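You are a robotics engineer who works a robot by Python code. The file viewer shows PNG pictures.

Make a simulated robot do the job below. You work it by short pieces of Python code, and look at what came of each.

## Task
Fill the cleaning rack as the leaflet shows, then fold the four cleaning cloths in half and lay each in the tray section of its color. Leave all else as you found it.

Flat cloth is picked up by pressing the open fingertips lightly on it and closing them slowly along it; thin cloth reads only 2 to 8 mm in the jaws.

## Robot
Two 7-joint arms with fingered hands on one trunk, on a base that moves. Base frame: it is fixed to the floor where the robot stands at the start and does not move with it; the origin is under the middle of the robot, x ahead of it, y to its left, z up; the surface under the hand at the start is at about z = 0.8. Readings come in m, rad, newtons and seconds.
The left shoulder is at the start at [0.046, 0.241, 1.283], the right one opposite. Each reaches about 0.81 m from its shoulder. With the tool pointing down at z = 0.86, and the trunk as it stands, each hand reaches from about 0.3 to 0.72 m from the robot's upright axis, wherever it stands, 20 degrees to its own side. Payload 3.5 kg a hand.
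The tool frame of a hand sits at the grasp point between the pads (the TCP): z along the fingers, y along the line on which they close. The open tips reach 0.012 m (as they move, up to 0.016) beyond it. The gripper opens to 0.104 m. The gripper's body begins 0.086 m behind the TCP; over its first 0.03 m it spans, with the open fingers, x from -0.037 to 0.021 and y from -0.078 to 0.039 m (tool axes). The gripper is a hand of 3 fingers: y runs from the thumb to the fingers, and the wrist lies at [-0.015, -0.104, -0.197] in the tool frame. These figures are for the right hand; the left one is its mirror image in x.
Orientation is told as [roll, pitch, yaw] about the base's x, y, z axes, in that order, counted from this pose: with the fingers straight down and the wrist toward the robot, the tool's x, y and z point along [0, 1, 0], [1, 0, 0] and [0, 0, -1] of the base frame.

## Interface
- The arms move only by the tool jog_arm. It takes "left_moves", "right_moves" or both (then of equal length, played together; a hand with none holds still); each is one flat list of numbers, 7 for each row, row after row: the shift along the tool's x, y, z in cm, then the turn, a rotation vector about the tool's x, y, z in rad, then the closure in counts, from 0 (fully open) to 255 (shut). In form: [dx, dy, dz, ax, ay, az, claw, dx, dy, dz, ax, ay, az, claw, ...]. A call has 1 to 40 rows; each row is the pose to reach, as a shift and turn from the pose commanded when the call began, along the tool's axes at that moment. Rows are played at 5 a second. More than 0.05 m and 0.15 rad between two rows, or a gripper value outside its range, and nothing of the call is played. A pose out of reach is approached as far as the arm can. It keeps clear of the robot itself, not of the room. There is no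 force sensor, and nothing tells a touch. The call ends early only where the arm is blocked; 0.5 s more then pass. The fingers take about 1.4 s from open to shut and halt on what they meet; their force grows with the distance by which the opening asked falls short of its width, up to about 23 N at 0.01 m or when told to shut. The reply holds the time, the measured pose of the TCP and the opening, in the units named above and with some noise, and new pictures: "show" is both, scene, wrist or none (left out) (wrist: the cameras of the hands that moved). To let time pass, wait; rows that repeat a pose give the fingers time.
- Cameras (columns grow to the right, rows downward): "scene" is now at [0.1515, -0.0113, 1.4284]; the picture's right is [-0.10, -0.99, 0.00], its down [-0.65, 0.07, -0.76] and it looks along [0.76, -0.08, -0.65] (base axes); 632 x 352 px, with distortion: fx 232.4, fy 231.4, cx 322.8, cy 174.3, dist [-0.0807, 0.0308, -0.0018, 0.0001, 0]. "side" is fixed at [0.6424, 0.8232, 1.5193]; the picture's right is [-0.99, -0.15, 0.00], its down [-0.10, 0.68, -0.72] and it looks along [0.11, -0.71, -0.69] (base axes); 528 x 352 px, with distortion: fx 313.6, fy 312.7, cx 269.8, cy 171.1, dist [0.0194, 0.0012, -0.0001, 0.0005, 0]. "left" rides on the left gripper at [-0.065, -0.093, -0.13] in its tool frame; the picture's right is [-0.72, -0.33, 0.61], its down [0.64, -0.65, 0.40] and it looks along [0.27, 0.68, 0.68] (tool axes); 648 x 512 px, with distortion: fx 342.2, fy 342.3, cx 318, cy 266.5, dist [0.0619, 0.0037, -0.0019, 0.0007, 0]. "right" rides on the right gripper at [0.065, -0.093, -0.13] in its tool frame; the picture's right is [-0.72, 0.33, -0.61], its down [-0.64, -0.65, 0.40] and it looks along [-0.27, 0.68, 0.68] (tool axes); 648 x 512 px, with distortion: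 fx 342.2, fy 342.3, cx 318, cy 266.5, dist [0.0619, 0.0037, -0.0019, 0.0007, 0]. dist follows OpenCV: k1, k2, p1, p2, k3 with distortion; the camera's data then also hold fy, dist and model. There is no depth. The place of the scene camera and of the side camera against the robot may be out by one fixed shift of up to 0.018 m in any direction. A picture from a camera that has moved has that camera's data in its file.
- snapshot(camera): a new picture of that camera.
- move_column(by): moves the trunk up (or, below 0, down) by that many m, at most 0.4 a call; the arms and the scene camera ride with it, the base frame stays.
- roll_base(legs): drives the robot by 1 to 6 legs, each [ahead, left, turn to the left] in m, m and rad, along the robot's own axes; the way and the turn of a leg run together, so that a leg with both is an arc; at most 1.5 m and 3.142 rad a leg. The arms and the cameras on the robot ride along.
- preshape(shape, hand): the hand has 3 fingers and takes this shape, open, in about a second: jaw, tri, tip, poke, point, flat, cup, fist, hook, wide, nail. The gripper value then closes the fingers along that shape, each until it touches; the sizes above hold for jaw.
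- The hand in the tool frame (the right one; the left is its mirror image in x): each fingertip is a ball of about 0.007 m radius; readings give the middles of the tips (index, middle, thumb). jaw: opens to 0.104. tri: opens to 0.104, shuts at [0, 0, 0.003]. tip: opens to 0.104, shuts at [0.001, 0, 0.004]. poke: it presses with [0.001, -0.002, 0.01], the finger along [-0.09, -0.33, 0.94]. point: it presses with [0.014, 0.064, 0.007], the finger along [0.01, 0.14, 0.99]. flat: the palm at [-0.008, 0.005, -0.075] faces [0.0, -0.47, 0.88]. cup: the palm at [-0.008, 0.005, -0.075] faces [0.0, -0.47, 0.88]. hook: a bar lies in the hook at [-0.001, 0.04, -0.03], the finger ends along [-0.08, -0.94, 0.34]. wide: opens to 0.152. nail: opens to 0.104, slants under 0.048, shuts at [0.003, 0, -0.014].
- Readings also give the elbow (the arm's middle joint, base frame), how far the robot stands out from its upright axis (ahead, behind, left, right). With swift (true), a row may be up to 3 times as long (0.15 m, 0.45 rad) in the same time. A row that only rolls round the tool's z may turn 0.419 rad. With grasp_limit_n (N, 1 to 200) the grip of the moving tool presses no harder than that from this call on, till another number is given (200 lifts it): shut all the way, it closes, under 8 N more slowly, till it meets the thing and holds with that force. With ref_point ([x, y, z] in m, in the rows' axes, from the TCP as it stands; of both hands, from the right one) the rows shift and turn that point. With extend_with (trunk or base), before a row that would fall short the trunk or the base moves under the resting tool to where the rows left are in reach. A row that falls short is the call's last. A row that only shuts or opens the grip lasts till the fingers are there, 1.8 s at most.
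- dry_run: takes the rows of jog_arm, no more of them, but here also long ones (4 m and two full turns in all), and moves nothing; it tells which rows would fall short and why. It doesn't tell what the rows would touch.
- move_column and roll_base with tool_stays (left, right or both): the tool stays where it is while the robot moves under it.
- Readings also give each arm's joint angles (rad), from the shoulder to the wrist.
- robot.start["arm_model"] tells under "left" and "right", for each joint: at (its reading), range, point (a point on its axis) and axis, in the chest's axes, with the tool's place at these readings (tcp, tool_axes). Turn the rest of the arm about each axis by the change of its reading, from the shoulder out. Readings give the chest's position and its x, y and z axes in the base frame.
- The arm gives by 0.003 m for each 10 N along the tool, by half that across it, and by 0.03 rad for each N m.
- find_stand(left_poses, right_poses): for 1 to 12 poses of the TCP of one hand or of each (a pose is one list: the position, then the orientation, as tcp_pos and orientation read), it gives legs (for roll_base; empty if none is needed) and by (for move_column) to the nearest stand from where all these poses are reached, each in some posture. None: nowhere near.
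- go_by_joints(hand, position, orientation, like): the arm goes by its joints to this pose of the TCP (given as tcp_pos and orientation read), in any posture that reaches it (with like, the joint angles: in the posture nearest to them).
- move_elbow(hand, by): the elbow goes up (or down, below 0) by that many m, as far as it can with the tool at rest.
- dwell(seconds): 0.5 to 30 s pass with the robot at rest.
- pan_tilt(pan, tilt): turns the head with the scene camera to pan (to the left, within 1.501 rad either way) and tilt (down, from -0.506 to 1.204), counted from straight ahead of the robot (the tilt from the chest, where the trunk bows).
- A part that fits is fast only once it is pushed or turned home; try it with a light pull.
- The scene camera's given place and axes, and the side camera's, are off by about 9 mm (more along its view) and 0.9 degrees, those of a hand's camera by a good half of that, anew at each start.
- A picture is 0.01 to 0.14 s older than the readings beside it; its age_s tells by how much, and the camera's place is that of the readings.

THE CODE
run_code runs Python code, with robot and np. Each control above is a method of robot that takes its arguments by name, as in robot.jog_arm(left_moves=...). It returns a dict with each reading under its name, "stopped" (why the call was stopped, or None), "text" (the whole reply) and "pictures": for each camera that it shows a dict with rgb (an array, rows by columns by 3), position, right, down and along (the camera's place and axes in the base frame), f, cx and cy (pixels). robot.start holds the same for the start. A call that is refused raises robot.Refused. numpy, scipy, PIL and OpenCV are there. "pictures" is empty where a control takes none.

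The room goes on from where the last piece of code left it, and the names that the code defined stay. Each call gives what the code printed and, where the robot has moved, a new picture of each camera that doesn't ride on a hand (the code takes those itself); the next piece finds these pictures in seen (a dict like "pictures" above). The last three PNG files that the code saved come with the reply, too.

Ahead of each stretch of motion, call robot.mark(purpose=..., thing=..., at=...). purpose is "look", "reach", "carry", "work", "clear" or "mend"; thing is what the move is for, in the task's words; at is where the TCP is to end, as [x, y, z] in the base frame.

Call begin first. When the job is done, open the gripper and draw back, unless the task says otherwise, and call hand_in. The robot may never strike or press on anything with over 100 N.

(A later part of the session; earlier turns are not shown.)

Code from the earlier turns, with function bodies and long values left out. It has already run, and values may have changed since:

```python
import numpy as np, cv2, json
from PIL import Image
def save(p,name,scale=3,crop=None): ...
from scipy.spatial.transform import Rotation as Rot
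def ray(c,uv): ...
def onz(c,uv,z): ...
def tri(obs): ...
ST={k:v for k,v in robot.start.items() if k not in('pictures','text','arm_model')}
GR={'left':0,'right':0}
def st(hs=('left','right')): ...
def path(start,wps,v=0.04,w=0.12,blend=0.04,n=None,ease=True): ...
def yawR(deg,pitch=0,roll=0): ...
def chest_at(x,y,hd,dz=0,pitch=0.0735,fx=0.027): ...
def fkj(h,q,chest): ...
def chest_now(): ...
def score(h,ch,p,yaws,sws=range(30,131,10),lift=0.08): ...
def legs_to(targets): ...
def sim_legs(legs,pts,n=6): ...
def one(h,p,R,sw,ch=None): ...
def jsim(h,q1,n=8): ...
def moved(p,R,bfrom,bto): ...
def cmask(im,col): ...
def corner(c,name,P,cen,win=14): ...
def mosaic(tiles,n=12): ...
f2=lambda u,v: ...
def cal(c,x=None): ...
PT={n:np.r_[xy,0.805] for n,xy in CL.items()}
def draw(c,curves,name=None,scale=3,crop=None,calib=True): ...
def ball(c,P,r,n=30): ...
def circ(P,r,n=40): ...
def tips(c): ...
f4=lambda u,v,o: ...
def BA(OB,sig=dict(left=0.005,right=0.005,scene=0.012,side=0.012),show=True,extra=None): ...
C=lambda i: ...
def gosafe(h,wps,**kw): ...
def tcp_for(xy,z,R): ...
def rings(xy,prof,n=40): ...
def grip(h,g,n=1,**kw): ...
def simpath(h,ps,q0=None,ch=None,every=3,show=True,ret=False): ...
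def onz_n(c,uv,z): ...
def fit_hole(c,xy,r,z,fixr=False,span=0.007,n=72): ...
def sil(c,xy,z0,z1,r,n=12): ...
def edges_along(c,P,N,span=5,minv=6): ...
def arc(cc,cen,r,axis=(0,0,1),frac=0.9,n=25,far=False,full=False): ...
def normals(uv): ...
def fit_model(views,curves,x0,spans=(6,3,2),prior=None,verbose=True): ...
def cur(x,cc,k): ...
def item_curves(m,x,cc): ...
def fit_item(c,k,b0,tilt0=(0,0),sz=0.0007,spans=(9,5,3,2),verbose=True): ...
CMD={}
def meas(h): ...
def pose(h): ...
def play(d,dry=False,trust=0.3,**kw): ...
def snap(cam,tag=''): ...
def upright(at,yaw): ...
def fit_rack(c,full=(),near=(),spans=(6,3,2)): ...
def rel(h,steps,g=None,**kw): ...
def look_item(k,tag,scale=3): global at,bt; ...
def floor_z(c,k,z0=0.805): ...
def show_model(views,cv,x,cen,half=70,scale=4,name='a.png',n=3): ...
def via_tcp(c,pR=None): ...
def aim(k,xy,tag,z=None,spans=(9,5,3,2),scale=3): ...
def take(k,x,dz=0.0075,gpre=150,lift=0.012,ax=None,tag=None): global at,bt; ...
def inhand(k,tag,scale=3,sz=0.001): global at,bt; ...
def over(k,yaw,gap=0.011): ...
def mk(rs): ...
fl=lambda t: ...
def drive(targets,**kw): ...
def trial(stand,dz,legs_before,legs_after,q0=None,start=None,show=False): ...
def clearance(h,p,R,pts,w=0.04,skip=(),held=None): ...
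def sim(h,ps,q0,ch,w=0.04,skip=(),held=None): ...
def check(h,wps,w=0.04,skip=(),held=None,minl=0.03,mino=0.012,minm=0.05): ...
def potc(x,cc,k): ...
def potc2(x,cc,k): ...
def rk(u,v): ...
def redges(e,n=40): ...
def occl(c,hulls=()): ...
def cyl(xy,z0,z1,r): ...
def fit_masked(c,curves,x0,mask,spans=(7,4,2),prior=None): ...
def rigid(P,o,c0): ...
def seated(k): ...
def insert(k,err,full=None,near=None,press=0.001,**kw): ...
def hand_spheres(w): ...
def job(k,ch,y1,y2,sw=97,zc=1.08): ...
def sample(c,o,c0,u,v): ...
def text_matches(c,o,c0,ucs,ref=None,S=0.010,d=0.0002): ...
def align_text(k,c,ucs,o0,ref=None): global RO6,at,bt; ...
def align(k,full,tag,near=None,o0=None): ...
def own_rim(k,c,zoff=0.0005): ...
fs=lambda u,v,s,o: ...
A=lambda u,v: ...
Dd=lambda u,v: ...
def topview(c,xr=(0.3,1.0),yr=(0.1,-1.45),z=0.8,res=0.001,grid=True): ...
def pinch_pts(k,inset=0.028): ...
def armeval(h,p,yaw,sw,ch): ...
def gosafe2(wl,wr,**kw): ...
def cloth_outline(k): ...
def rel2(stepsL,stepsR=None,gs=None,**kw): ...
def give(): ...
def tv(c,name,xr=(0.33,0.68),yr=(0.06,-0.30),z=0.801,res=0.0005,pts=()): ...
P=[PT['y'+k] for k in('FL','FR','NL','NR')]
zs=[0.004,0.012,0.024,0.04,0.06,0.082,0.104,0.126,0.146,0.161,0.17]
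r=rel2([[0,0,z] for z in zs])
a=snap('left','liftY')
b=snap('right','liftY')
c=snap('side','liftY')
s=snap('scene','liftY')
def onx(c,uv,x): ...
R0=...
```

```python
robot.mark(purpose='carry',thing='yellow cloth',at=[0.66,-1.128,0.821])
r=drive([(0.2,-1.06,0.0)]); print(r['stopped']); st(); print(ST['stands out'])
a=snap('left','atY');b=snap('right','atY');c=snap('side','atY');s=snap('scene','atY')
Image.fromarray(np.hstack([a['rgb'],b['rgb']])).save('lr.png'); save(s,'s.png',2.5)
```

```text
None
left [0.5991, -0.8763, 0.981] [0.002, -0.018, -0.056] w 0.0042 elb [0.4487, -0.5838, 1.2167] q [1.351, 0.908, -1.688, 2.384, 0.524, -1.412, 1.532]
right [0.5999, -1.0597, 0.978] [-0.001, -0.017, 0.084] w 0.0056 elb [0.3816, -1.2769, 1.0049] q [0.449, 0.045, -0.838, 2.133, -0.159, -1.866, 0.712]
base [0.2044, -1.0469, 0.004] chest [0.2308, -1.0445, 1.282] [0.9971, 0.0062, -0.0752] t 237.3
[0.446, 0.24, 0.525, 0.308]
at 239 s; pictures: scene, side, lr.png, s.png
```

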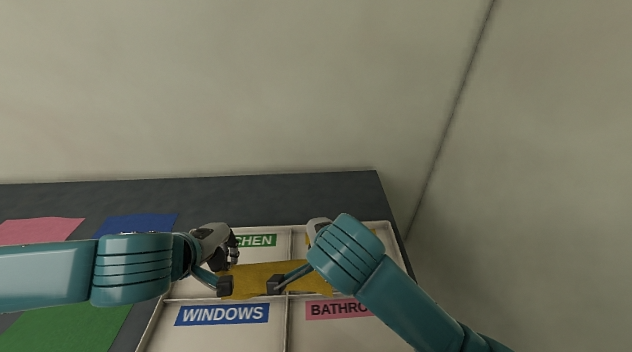

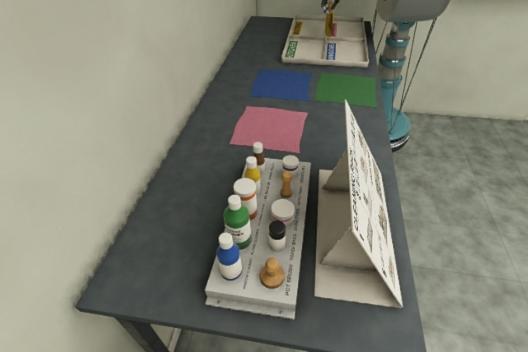

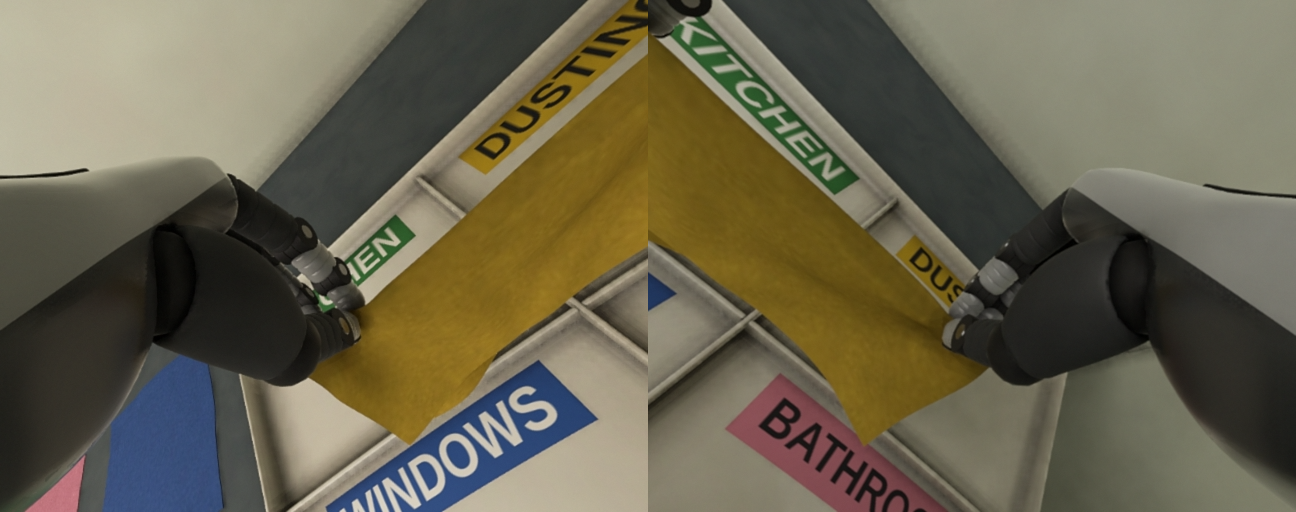

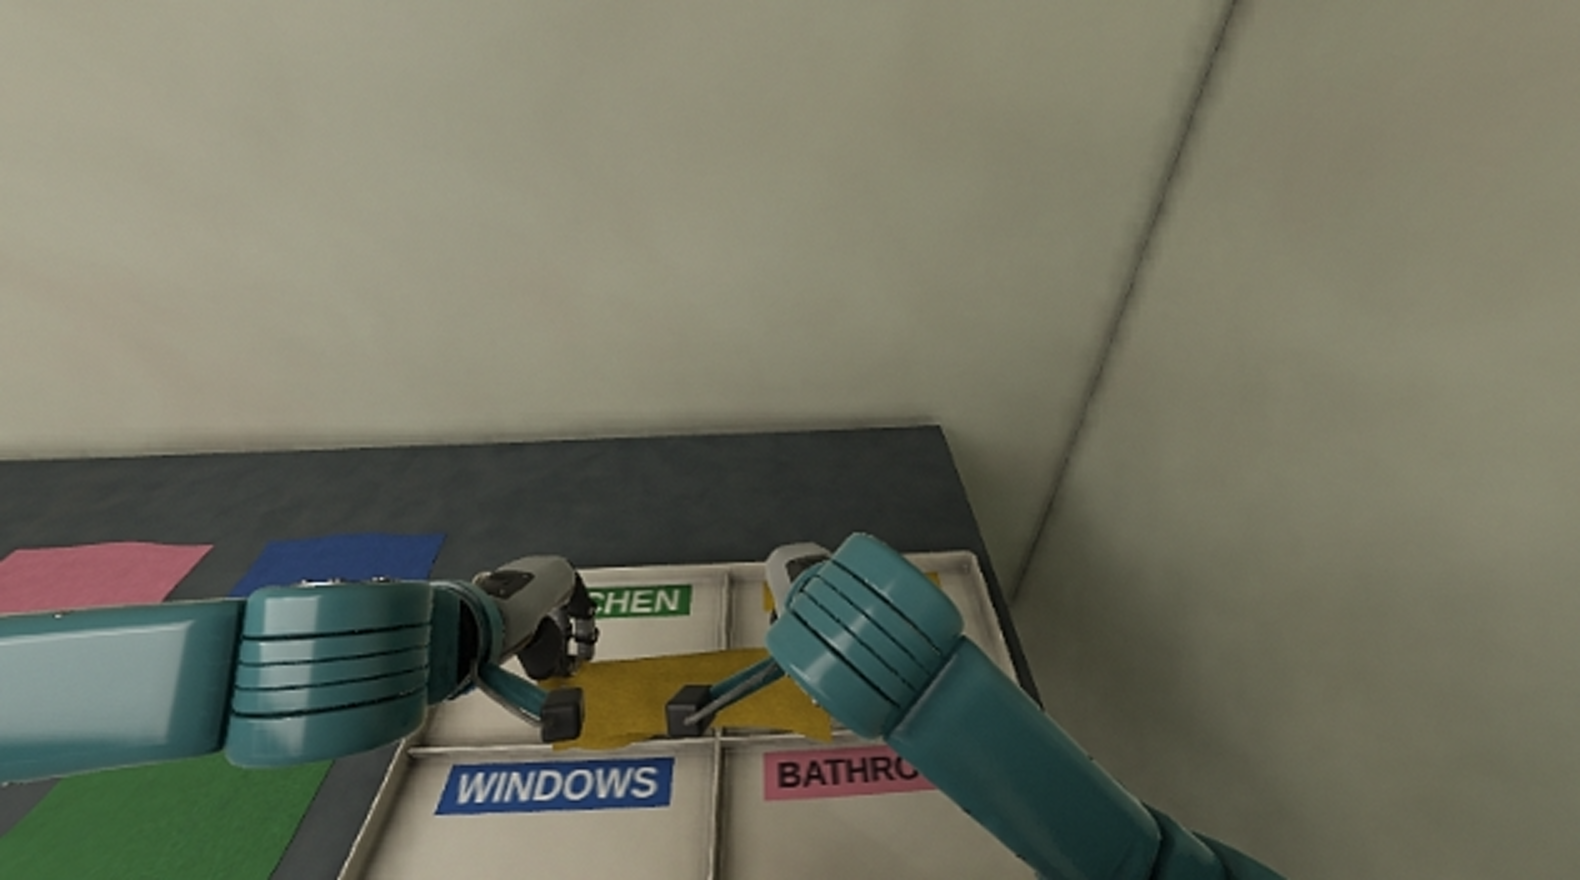

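```python
ims=[tv(x,None,xr=(0.38,0.88),yr=(-0.64,-1.32),z=0.805,res=0.001) for x in (s,a,b)]
Image.fromarray(np.hstack(ims)).save('t1.png')
save(a,'l.png',2.2); save(b,'r.png',2.2)
```

```text
at 239 s; pictures: l.png, r.png
```

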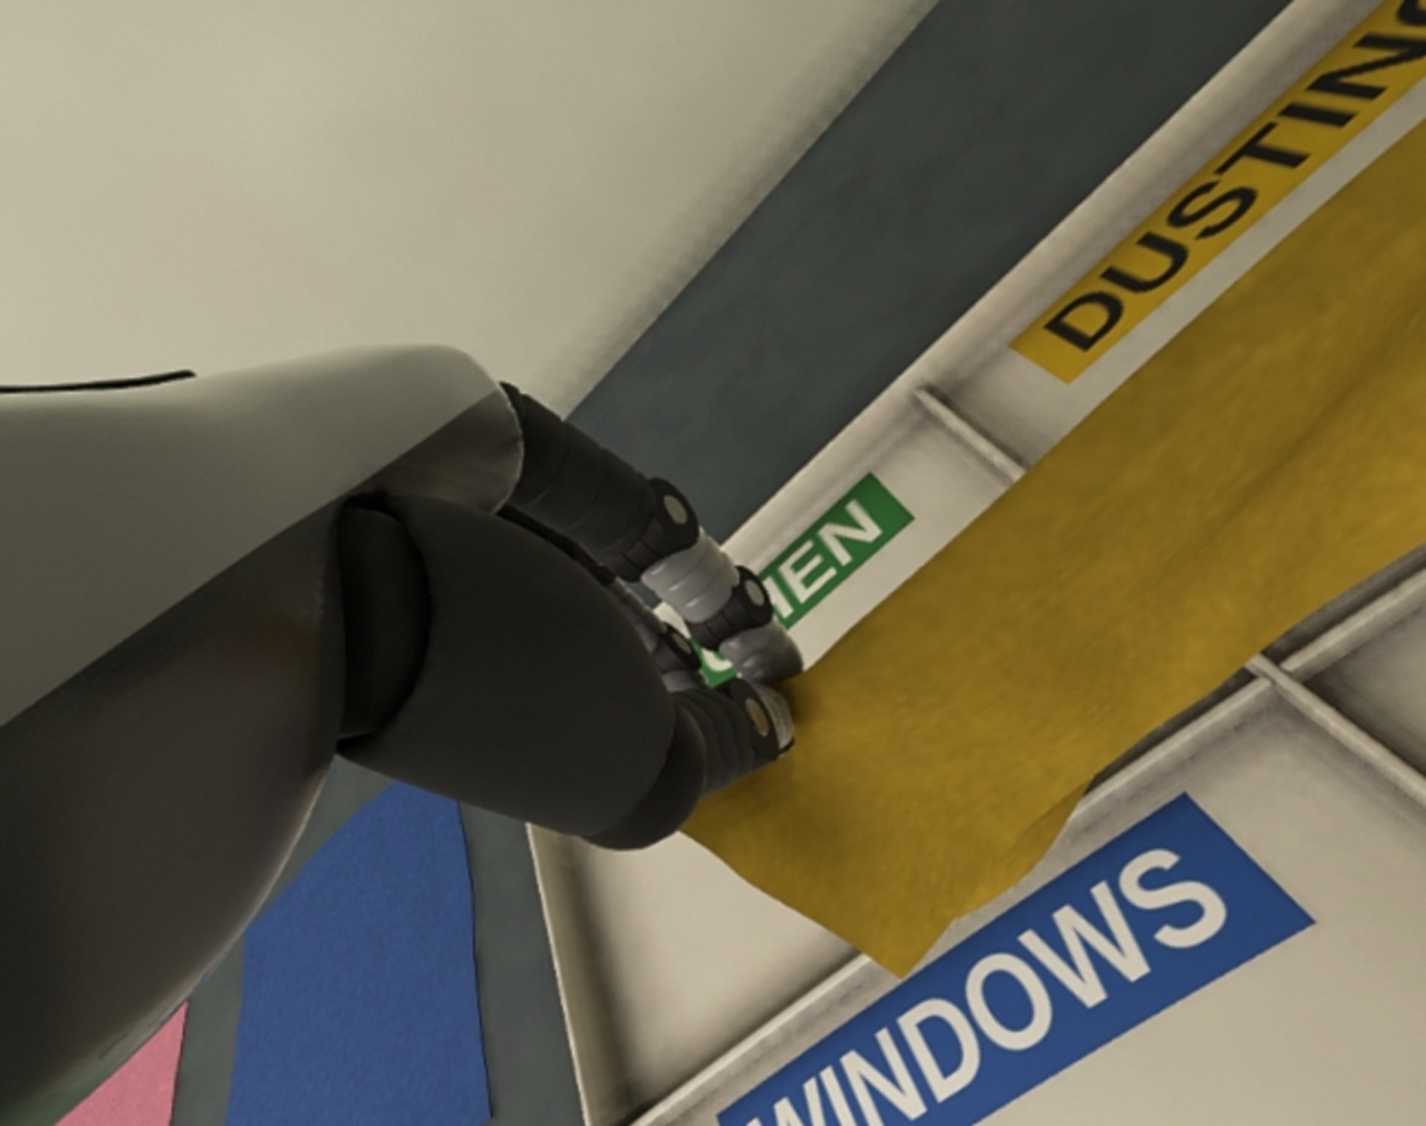

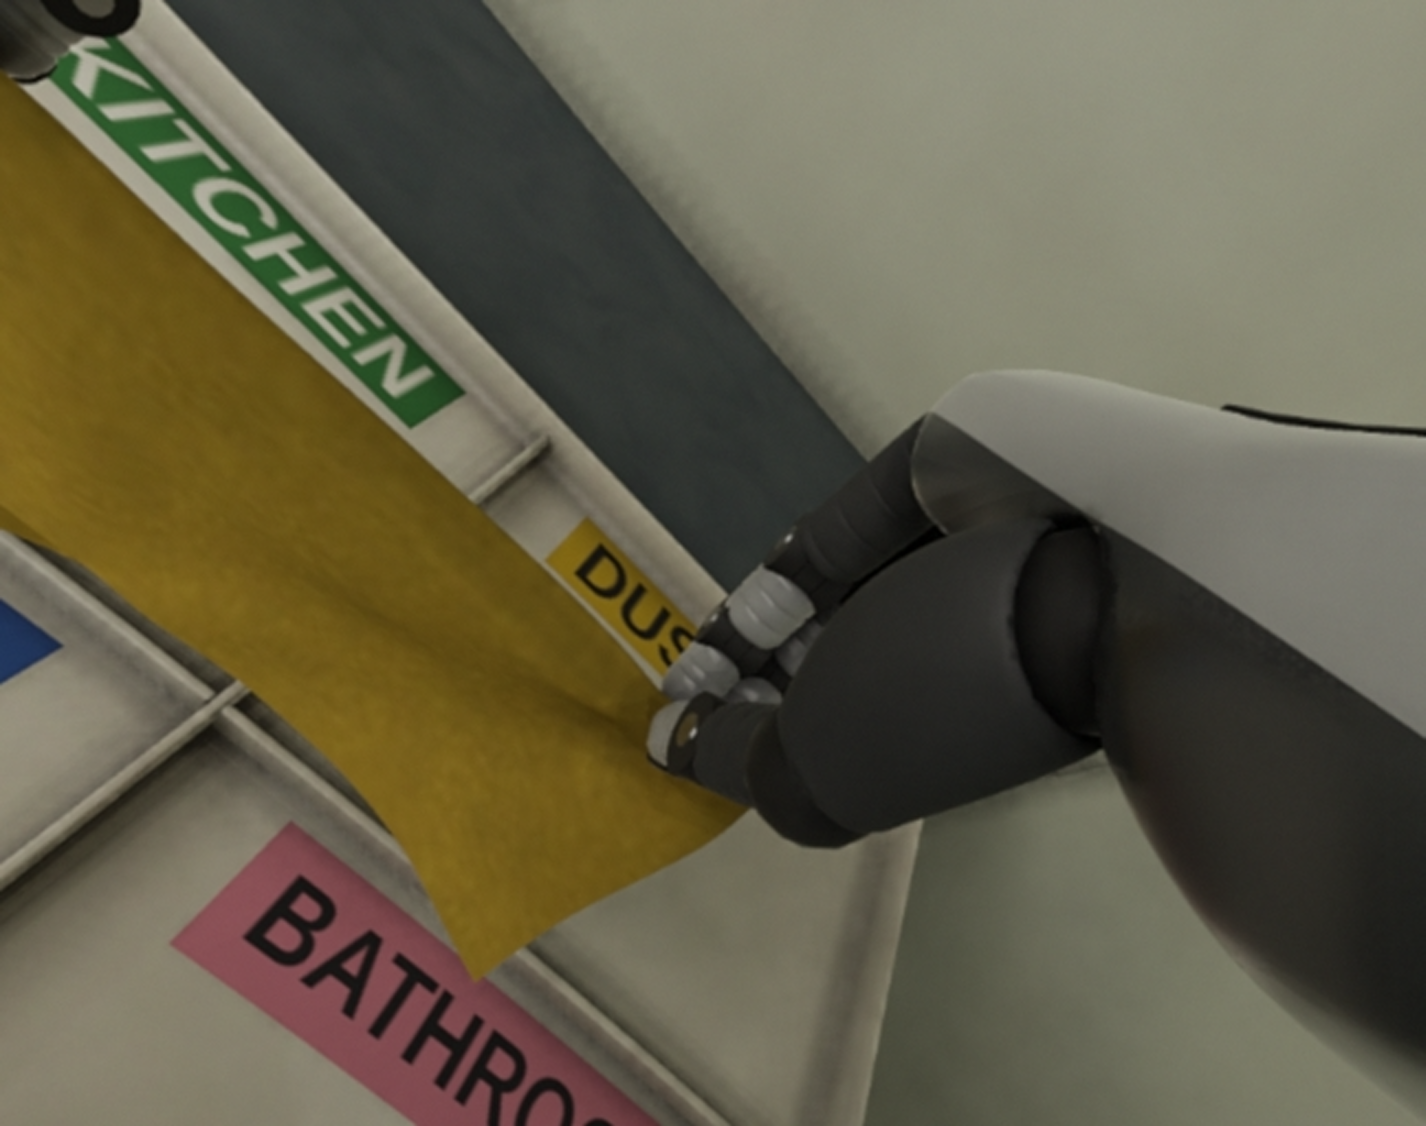

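```python
A,B,S=cal(a),cal(b),cal(s)
u=lambda x,y,k:((x+.5)/k-.5,(y+.5)/k-.5)
for n,obs in dict(cross=[(A,u(1273,672,2.2)),(B,u(219,703,2.2)),(S,u(718,737,2.5))],
  farj=[(A,u(920,394,2.2)),(B,u(544,441,2.2)),(S,u(724,573,2.5))],
  kitFR=[(A,u(873,472,2.2)),(B,u(467,394,2.2)),(S,u(692,585,2.5))],
  kitNR=[(A,u(915,518,2.2)),(B,u(412,429,2.2)),(S,u(690,615,2.5))],
  dusFL=[(A,u(1010,345,2.2)),(B,u(585,519,2.2)),(S,u(764,582,2.5))],
  dusNL=[(A,u(1068,384,2.2)),(B,u(545,560,2.2)),(S,u(765,611,2.5))],
  winFR=[(A,u(1186,792,2.2)),(B,u(64,647,2.2)),(S,u(674,757,2.5))],
  batFL=[(B,u(292,821,2.2)),(S,u(764,753,2.5))],batNL=[(B,u(170,943,2.2)),(S,u(765,801,2.5))]).items():
    p,e=tri(obs); print(n,p.round(4),np.round(np.array(e)*1000,1))
print('right rim outer',[onz(B,u(*q,2.2),0.829).round(4) for q in((922,822),(890,970),(862,1120))],[onz(S,u(*q,2.5),0.829).round(4) for q in((975,553),(1043,710))])
print('far rim outer',[onz(A,u(*q,2.2),0.829).round(4) for q in((725,542),(1000,277),(1290,2))],[onz(B,u(*q,2.2),0.829).round(4) for q in((170,2),(722,592))])
print('left rim outer',[onz(A,u(*q,2.2),0.829).round(4) for q in((526,826),(586,1120))])
Image.fromarray(np.hstack(ims)).save('t2.png')
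```

```text
cross [ 0.6026 -0.9765  0.8107] [0.8 0.8 0.3]
farj [ 0.8009 -0.9792  0.8171] [1.  2.5 1.9]
kitFR [ 0.795  -0.9369  0.8057] [1.  1.2 1.1]
kitNR [ 0.7555 -0.9356  0.8014] [1.6 0.7 2. ]
dusFL [ 0.7958 -1.0254  0.8019] [1.9 0.8 1.1]
dusNL [ 0.7568 -1.0252  0.7977] [1.3 0.4 1.7]
winFR [ 0.5926 -0.9311  0.7951] [1.  0.1 0.9]
batFL [ 0.5895 -1.0217  0.7977] [0.9 0.9]
batNL [ 0.5448 -1.0211  0.7958] [0.2 0.2]
right rim outer [array([ 0.7855, -1.2886,  0.829 ]), array([ 0.6939, -1.2863,  0.829 ]), array([ 0.6276, -1.2863,  0.829 ])] [array([ 0.7966, -1.2907,  0.829 ]), array([ 0.5941, -1.3022,  0.829 ])]
far rim outer [array([ 0.8123, -0.8539,  0.829 ]), array([ 0.8099, -1.0398,  0.829 ]), array([ 0.8058, -1.1805,  0.829 ])] [array([ 0.8159, -0.7431,  0.829 ]), array([ 0.8028, -1.107 ,  0.829 ])]
left rim outer [array([ 0.7593, -0.6683,  0.829 ]), array([ 0.6166, -0.6662,  0.829 ])]
at 239 s; pictures: none, as the robot has not moved
```

```python
def pair(x,yc,z,pitch,sep,yaw=-1.0,g=None,toe=4):
    u=np.array([-np.sin(np.radians(yaw)),np.cos(np.radians(yaw)),0]); c=np.array([x,yc,z])
    return (c+u*sep/2,yawR(yaw-toe,pitch),g),(c-u*sep/2,yawR(yaw+toe,pitch),g)
def pairs(L,**kw):
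    q=[pair(*x,**kw) for x in L]; return [x[0] for x in q],[x[1] for x in q]
SEP=0.1825
wl,wr=pairs([(0.845,-1.128,0.975,-13),(0.86,-1.133,0.92,-15)],sep=SEP)
for h,w in(('left',wl),('right',wr)):
    print(sim(h,path((*pose(h),GR[h]),w),ST[h+'_joint angles'],chest_now())[1])
robot.mark(purpose='carry',thing='yellow cloth',at=[0.86,-1.133,0.92])
r=gosafe2(wl,wr,v=0.035); print(r['stopped']); give(); st()
a=snap('left','rimY');b=snap('right','rimY');c=snap('side','rimY');s=snap('scene','rimY')
Image.fromarray(np.hstack([a['rgb'],b['rgb']])).save('lr.png'); save(c,'s.png',7,crop=(240,0,400,80))
```

```text
leaf 0.640(20) obj 0.764(purple 20) m 0.19 e 0.000 sw 86 d 0.545
leaf 1.072(11) obj 1.151(purple 11) m 0.23 e 0.000 sw 31 d 0.497
None
left cmd [ 0.8575 -1.0482  0.9191] meas [ 0.8481 -1.0631  0.9171] give mm [ -9.4 -14.9  -2. ] ori [-0.018, -0.259, -0.086] w 0.0039 [[-0.0099, 0.0085, 0.0034], [0.0108, 0.007, 0.0032], [-0.0023, -0.0023, -0.0005]]
right cmd [ 0.8536 -1.2302  0.9191] meas [ 0.8425 -1.2441  0.917 ] give mm [-11.1 -13.9  -2.1] ori [-0.019, -0.263, 0.051] w 0.0056 [[0.0014, 0.0092, 0.0025], [-0.0111, 0.0058, 0.0016], [-0.0009, -0.0034, 0.0012]]
left [0.8481, -1.0631, 0.9171] [-0.018, -0.259, -0.086] w 0.0039 elb [0.5272, -0.8283, 1.1645] q [1.267, 0.016, -1.656, 0.951, 0.372, -0.855, 1.389]
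right [0.8425, -1.2441, 0.917] [-0.019, -0.263, 0.051] w 0.0056 elb [0.4346, -1.3749, 1.0511] q [0.674, 0.349, -0.565, 1.382, 0.162, -0.927, 0.51]
base [0.2045, -1.0472, 0.004] chest [0.2307, -1.045, 1.2821] [0.9972, 0.0062, -0.0751] t 243.0
at 244 s; pictures: scene, side, lr.png, s.png
```

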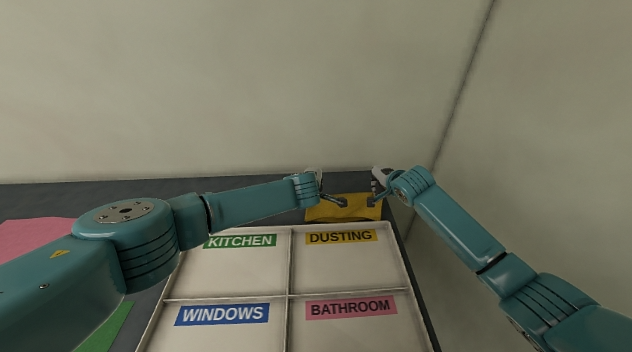

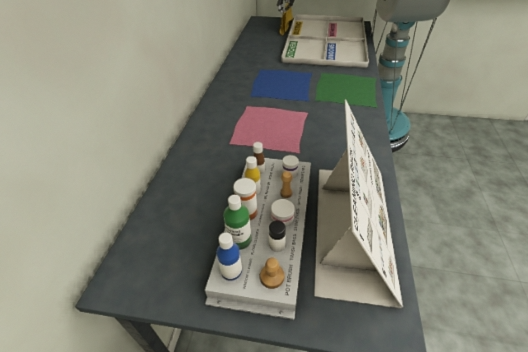

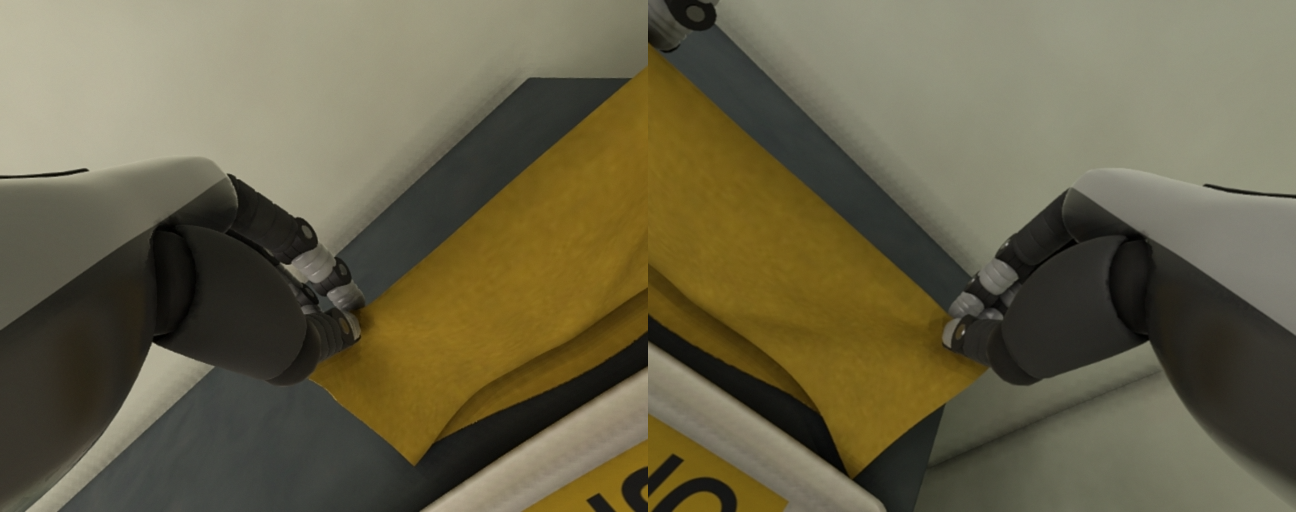

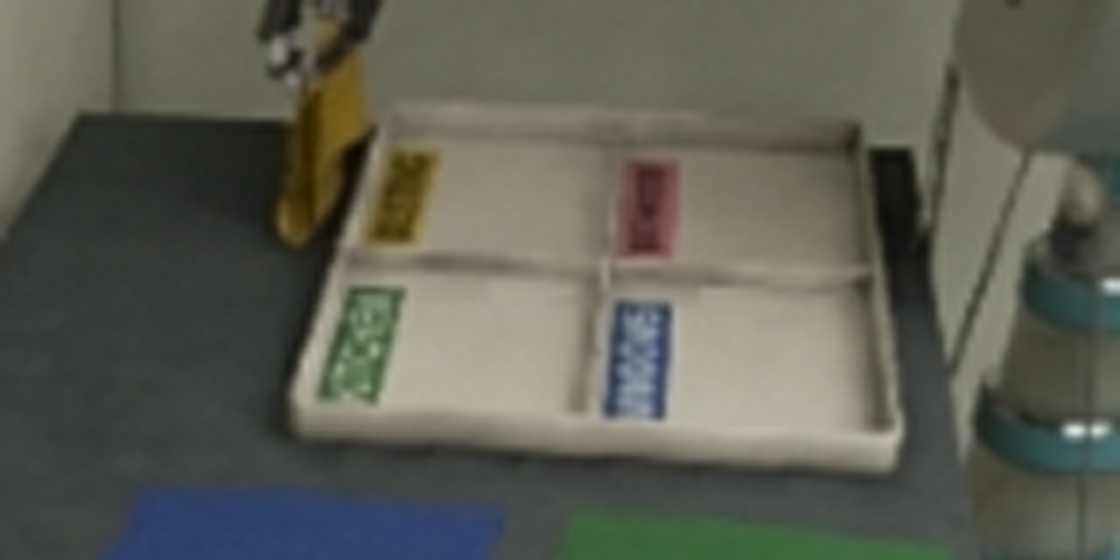

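```python
print(R0)
import types,builtins
g=globals(); used={}
def names(co):
    import dis
    out={i.argval for i in dis.get_instructions(co) if i.opname=='LOAD_GLOBAL'}
    for k in co.co_consts:
        if isinstance(k,types.CodeType): out|=names(k)
    return out
for k,f in list(g.items()):
    if isinstance(f,types.FunctionType) and f.__globals__ is g:
        for nm in names(f.__code__):
            if nm in g and not isinstance(g[nm],(types.FunctionType,types.ModuleType,type)): used.setdefault(nm,[]).append(k)
print(used)
```

```text
[[-0.0741  0.9971  0.0177]
 [ 0.9973  0.0741  0.0001]
 [-0.0012  0.0176 -0.9998]]
{'R0': ['o2R', 'R2o', 'score'], 'ST': ['upd', 'st', 'snap', 'fk', 'chest_now', 'legs_to', 'sim_legs', 'jsim', 'simpath', 'meas', 'take', 'trial', 'check', 'give', 'f'], 'CMD': ['pose', 'play', 'drive'], 'LOG': ['snap', 'BA', 'C', 'insert'], 'robot': ['snap', 'play', 'gosafe', 'grip', 'take', 'drive', 'gosafe2'], 'GR': ['play', 'go', 'go2', 'gosafe', 'grip', 'rel', 'check', 'gosafe2', 'rel2'], 'AM': ['fk'], 'MM': ['fkj', 'ik', 'scan', 'best'], 'qs': ['scan', 'best'], 'T0': ['aik'], 'RG': ['aik', 'simpath', 'sim'], 'F0': ['aik'], 'E0': ['aik'], 'CAL': ['cal', 'BA'], 'PT': ['BA', 'pinch_pts', 'cloth_outline'], 'CL': ['BA'], 'TIPOBS': ['BA'], 'NOM': ['BA', 'via_tcp'], 'CAMS': ['BA'], 'AX': ['tcp_for', 'take'], 'MOD': ['fit_item', 'look_item', 'aim', 'take', 'inhand', 'insert', 'seated', 'align_text', 'align_edges', 'own_rim'], 'HR': ['fit_rack', 'look_item', 'floor_z', 'cvv', 'align_text', 'align_edges', 'own_rim'], 'HOLE': ['fit_rack', 'look_item', 'floor_z', 'take', 'over', 'job', 'cvv', 'seated', 'align_text', 'align_edges', 'own_rim'], 'ZR': ['fit_rack', 'look_item', 'over', 'rk', 'cvv', 'align_text', 'align_edges', 'own_rim'], 'bt': ['look_item', 'inhand',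 'over', 'insert', 'align_text', 'align_edges', 'own_rim'], 'at': ['look_item', 'inhand', 'over', 'insert', 'align_text', 'align_edges'], 'ZT': ['aim'], 'NAME': ['take'], 'RO6': ['align', 'align_edges', 'own_rim'], 'UCS': ['align'], 'OBST': ['clearance', 'seated', 'armeval'], 'WD': ['job'], 'ITEM': ['job'], 'RU': ['rk'], 'RV': ['rk'], 'RO': ['rk'], 'HANDPOLY': ['occl'], 'i': ['cvv'], 'FILLED': ['seated', 'align_text', 'align_edges', 'armeval'], 'REF': ['text_matches'], 'RE': ['align_text', 'align_edges'], 'HS': ['give', 'f']}
at 244 s; pictures: none, as the robot has not moved
```

```python
R0=np.array([[0,1,0],[1,0,0],[0,0,-1.]])
def o2R(o,_R=R0.copy()): return Rot.from_euler('xyz',o).as_matrix()@_R
def R2o(R,_R=R0.copy()): return Rot.from_matrix(R@_R.T).as_euler('xyz')
CMD.clear(); print(R2o(meas('left')[1]),R2o(yawR(-5,-15)))
wl,wr=pairs([(0.822,-1.134,0.914,-15),(0.77,-1.131,0.90,-15),(0.70,-1.130,0.853,-15),(0.668,-1.129,0.829,-15),(0.660,-1.129,0.823,-15)],sep=SEP)
robot.mark(purpose='carry',thing='yellow cloth',at=[0.66,-1.129,0.823])
r=gosafe2(wl,wr,v=0.017,blend=0.02); print(r['stopped']); give(); st()
a=snap('left','layY');b=snap('right','layY');c=snap('side','layY');s=snap('scene','layY')
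Image.fromarray(np.hstack([a['rgb'],b['rgb']])).save('lr.png'); save(c,'s.png',7,crop=(240,0,400,80)); save(s,'sc.png',6,crop=(270,200,440,320))
```

```text
[-0.018 -0.259 -0.086] [ 0.     -0.2618 -0.0873]
None
left cmd [ 0.6612 -1.0375  0.8224] meas [ 0.6604 -1.0369  0.8211] give mm [-0.8  0.6 -1.3] ori [-0.002, -0.26, -0.092] w 0.0039 [[-0.0099, 0.0085, 0.0034], [0.0108, 0.007, 0.0032], [-0.0023, -0.0023, -0.0005]]
right cmd [ 0.6585 -1.2199  0.8228] meas [ 0.6586 -1.2191  0.8223] give mm [ 0.1  0.8 -0.5] ori [0.0, -0.259, 0.058] w 0.0055 [[0.0014, 0.0092, 0.0025], [-0.0111, 0.0058, 0.0016], [-0.0003, -0.0037, 0.0006]]
left [0.6604, -1.0369, 0.8211] [-0.002, -0.26, -0.092] w 0.0039 elb [0.4797, -0.7528, 1.0929] q [0.991, 0.264, -1.819, 1.609, -0.073, -1.276, 1.768]
right [0.6586, -1.2191, 0.8223] [0.0, -0.259, 0.058] w 0.0055 elb [0.2785, -1.4016, 1.0016] q [0.075, 0.445, -0.564, 1.869, -0.211, -0.89, 0.778]
base [0.2045, -1.0472, 0.004] chest [0.2312, -1.0444, 1.2808] [0.9972, 0.0063, -0.0751] t 248.3
at 248 s; pictures: scene, side, lr.png, s.png, sc.png
```

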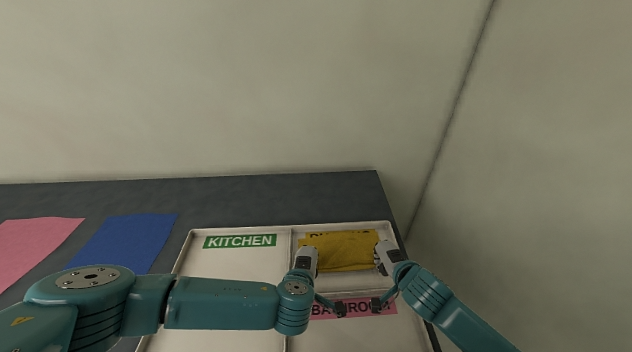

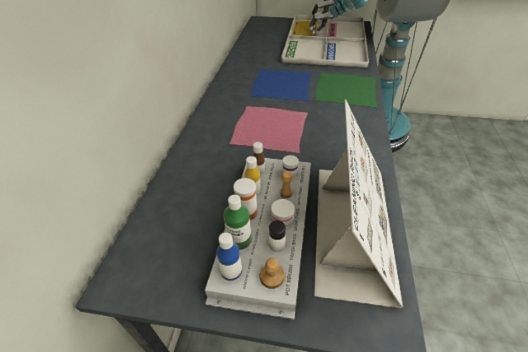

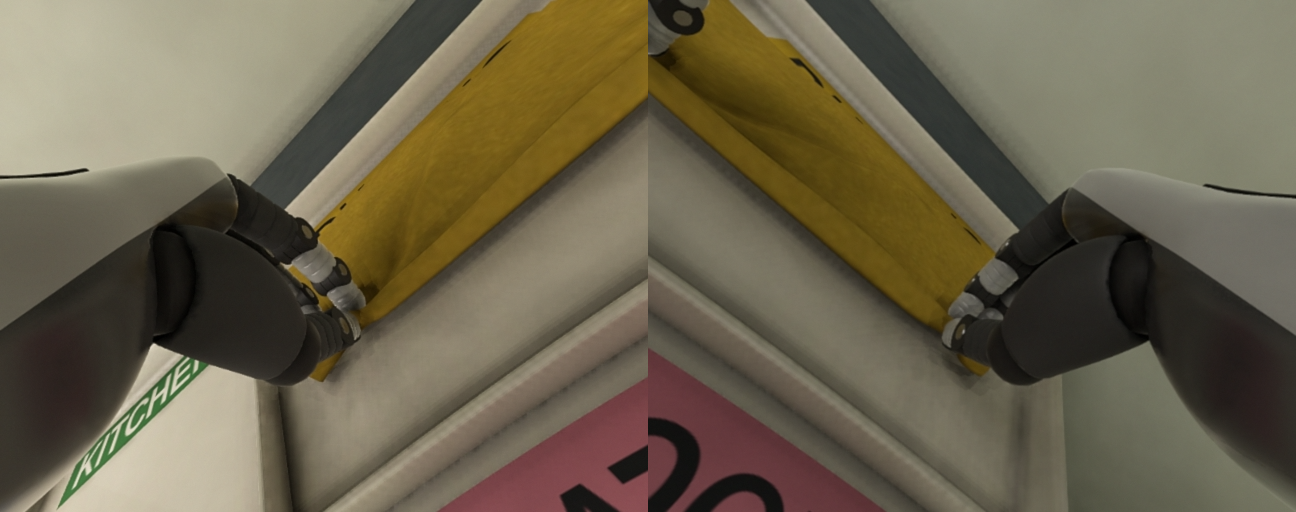

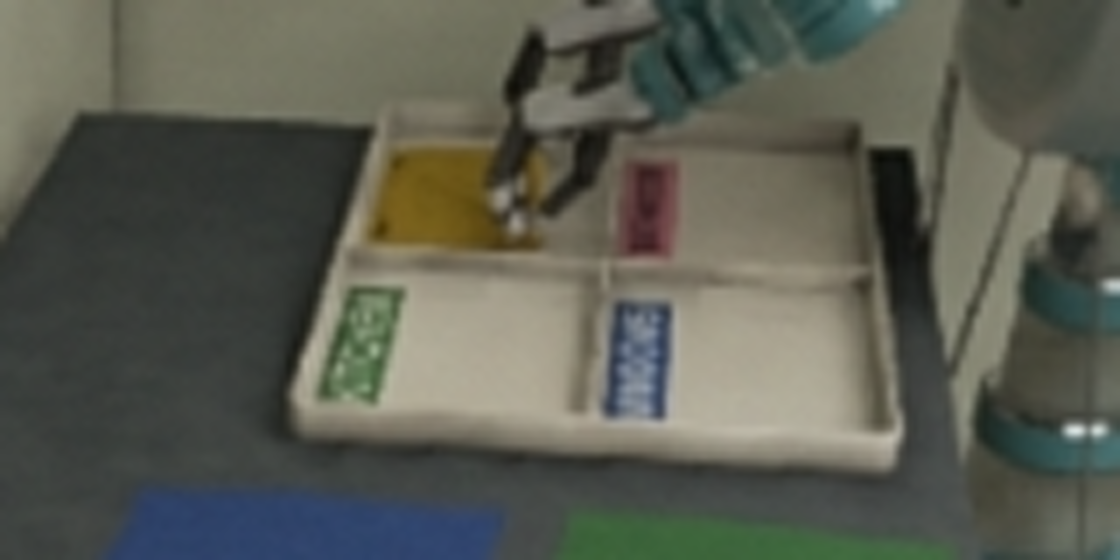

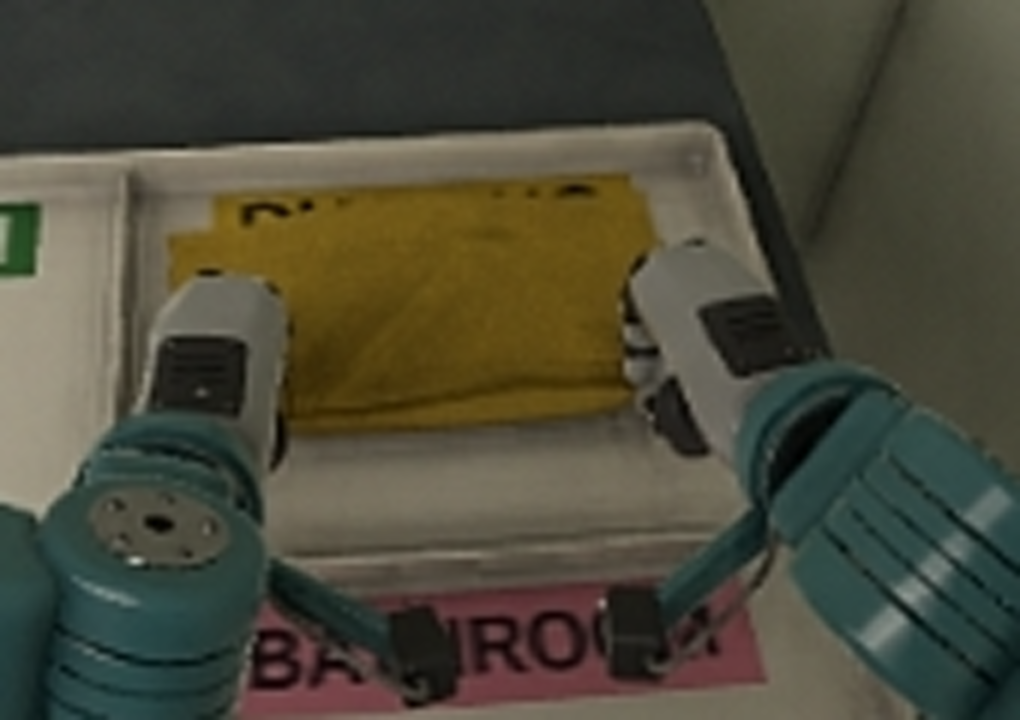

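```python
robot.mark(purpose='clear',thing='yellow cloth',at=[0.62,-1.12,0.94])
steps=[[0,0,-0.001],[0,0,-0.002],[0,0,-0.002],[0,0,-0.002],[-0.001,0,0.003],[-0.003,0,0.014],[-0.008,0,0.034],[-0.016,0,0.06],[-0.026,0,0.088],[-0.034,0,0.108],[-0.038,0,0.117]]
gs=[238,220,204,195,195,195,185,165,145,130,130]
r=rel2(steps,gs=gs); print(r['stopped']); give()
a=snap('left','relY');b=snap('right','relY');c=snap('side','relY');s=snap('scene','relY')
Image.fromarray(np.hstack([a['rgb'],b['rgb']])).save('lr.png')
ims=[tv(x,None,xr=(0.58,0.83),yr=(-0.96,-1.30),z=0.807,res=0.0006) for x in (s,a,b)]
Image.fromarray(np.hstack(ims)).save('t1.png')
```

```text
None
left cmd [ 0.6232 -1.0375  0.9394] meas [ 0.6213 -1.0378  0.9386] give mm [-1.9 -0.3 -0.8] ori [-0.002, -0.259, -0.092] w 0.049 [[-0.006, 0.0324, 0.0042], [0.0106, 0.0316, 0.0036], [-0.0006, -0.0334, 0.0037]]
right cmd [ 0.6205 -1.2199  0.9398] meas [ 0.6214 -1.2217  0.9413] give mm [ 0.9 -1.8  1.5] ori [0.0, -0.255, 0.056] w 0.0481 [[0.0062, 0.0317, 0.004], [-0.0103, 0.0323, 0.004], [-0.0001, -0.0338, 0.0027]]
at 252 s; pictures: scene, side, lr.png, t1.png
```

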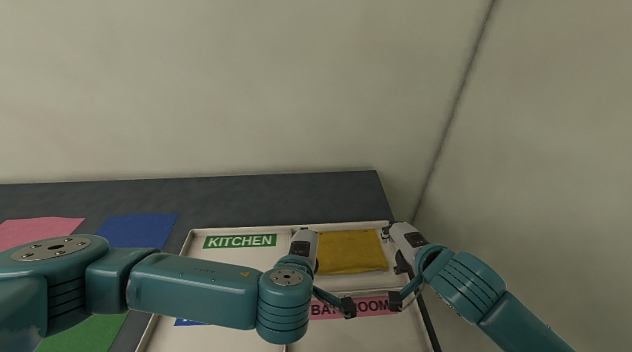

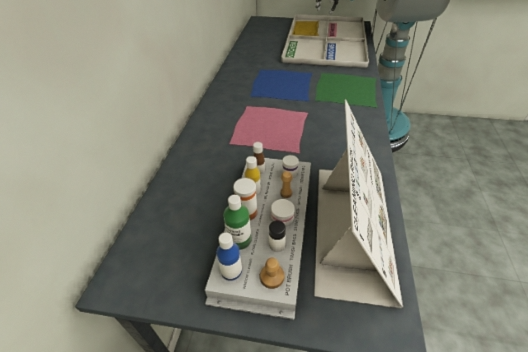

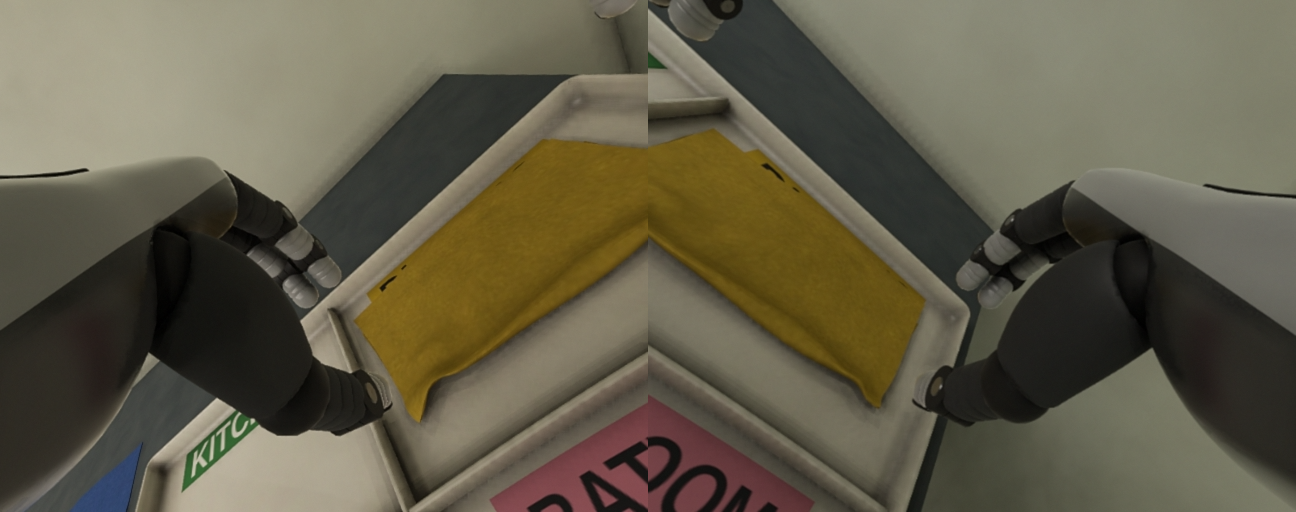

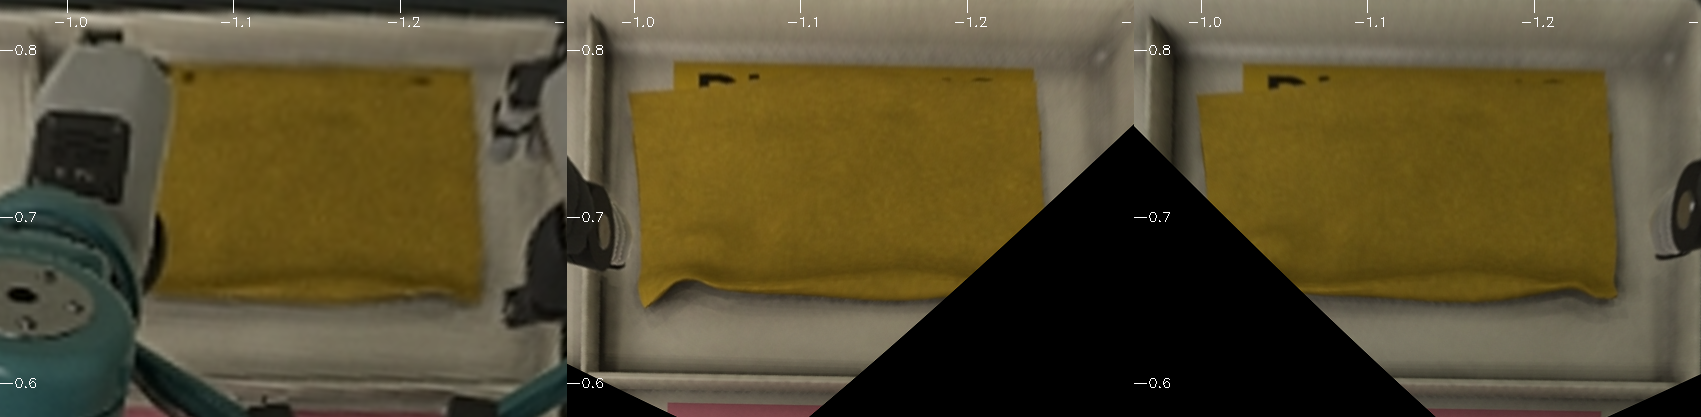

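```python
def enh(im,lo=0.5,hi=99.5):
    im=im.astype(float); a_,b_=np.percentile(im,lo),np.percentile(im,hi); return np.clip((im-a_)/(b_-a_)*255,0,255).astype(np.uint8)
save(enh(a['rgb']),'l.png',5,crop=(340,240,560,440)); save(enh(b['rgb']),'r.png',5,crop=(120,230,320,430)); save(enh(b['rgb']),'r2.png',6,crop=(0,100,180,260))
```

```text
at 252 s; pictures: l.png, r.png, r2.png
```

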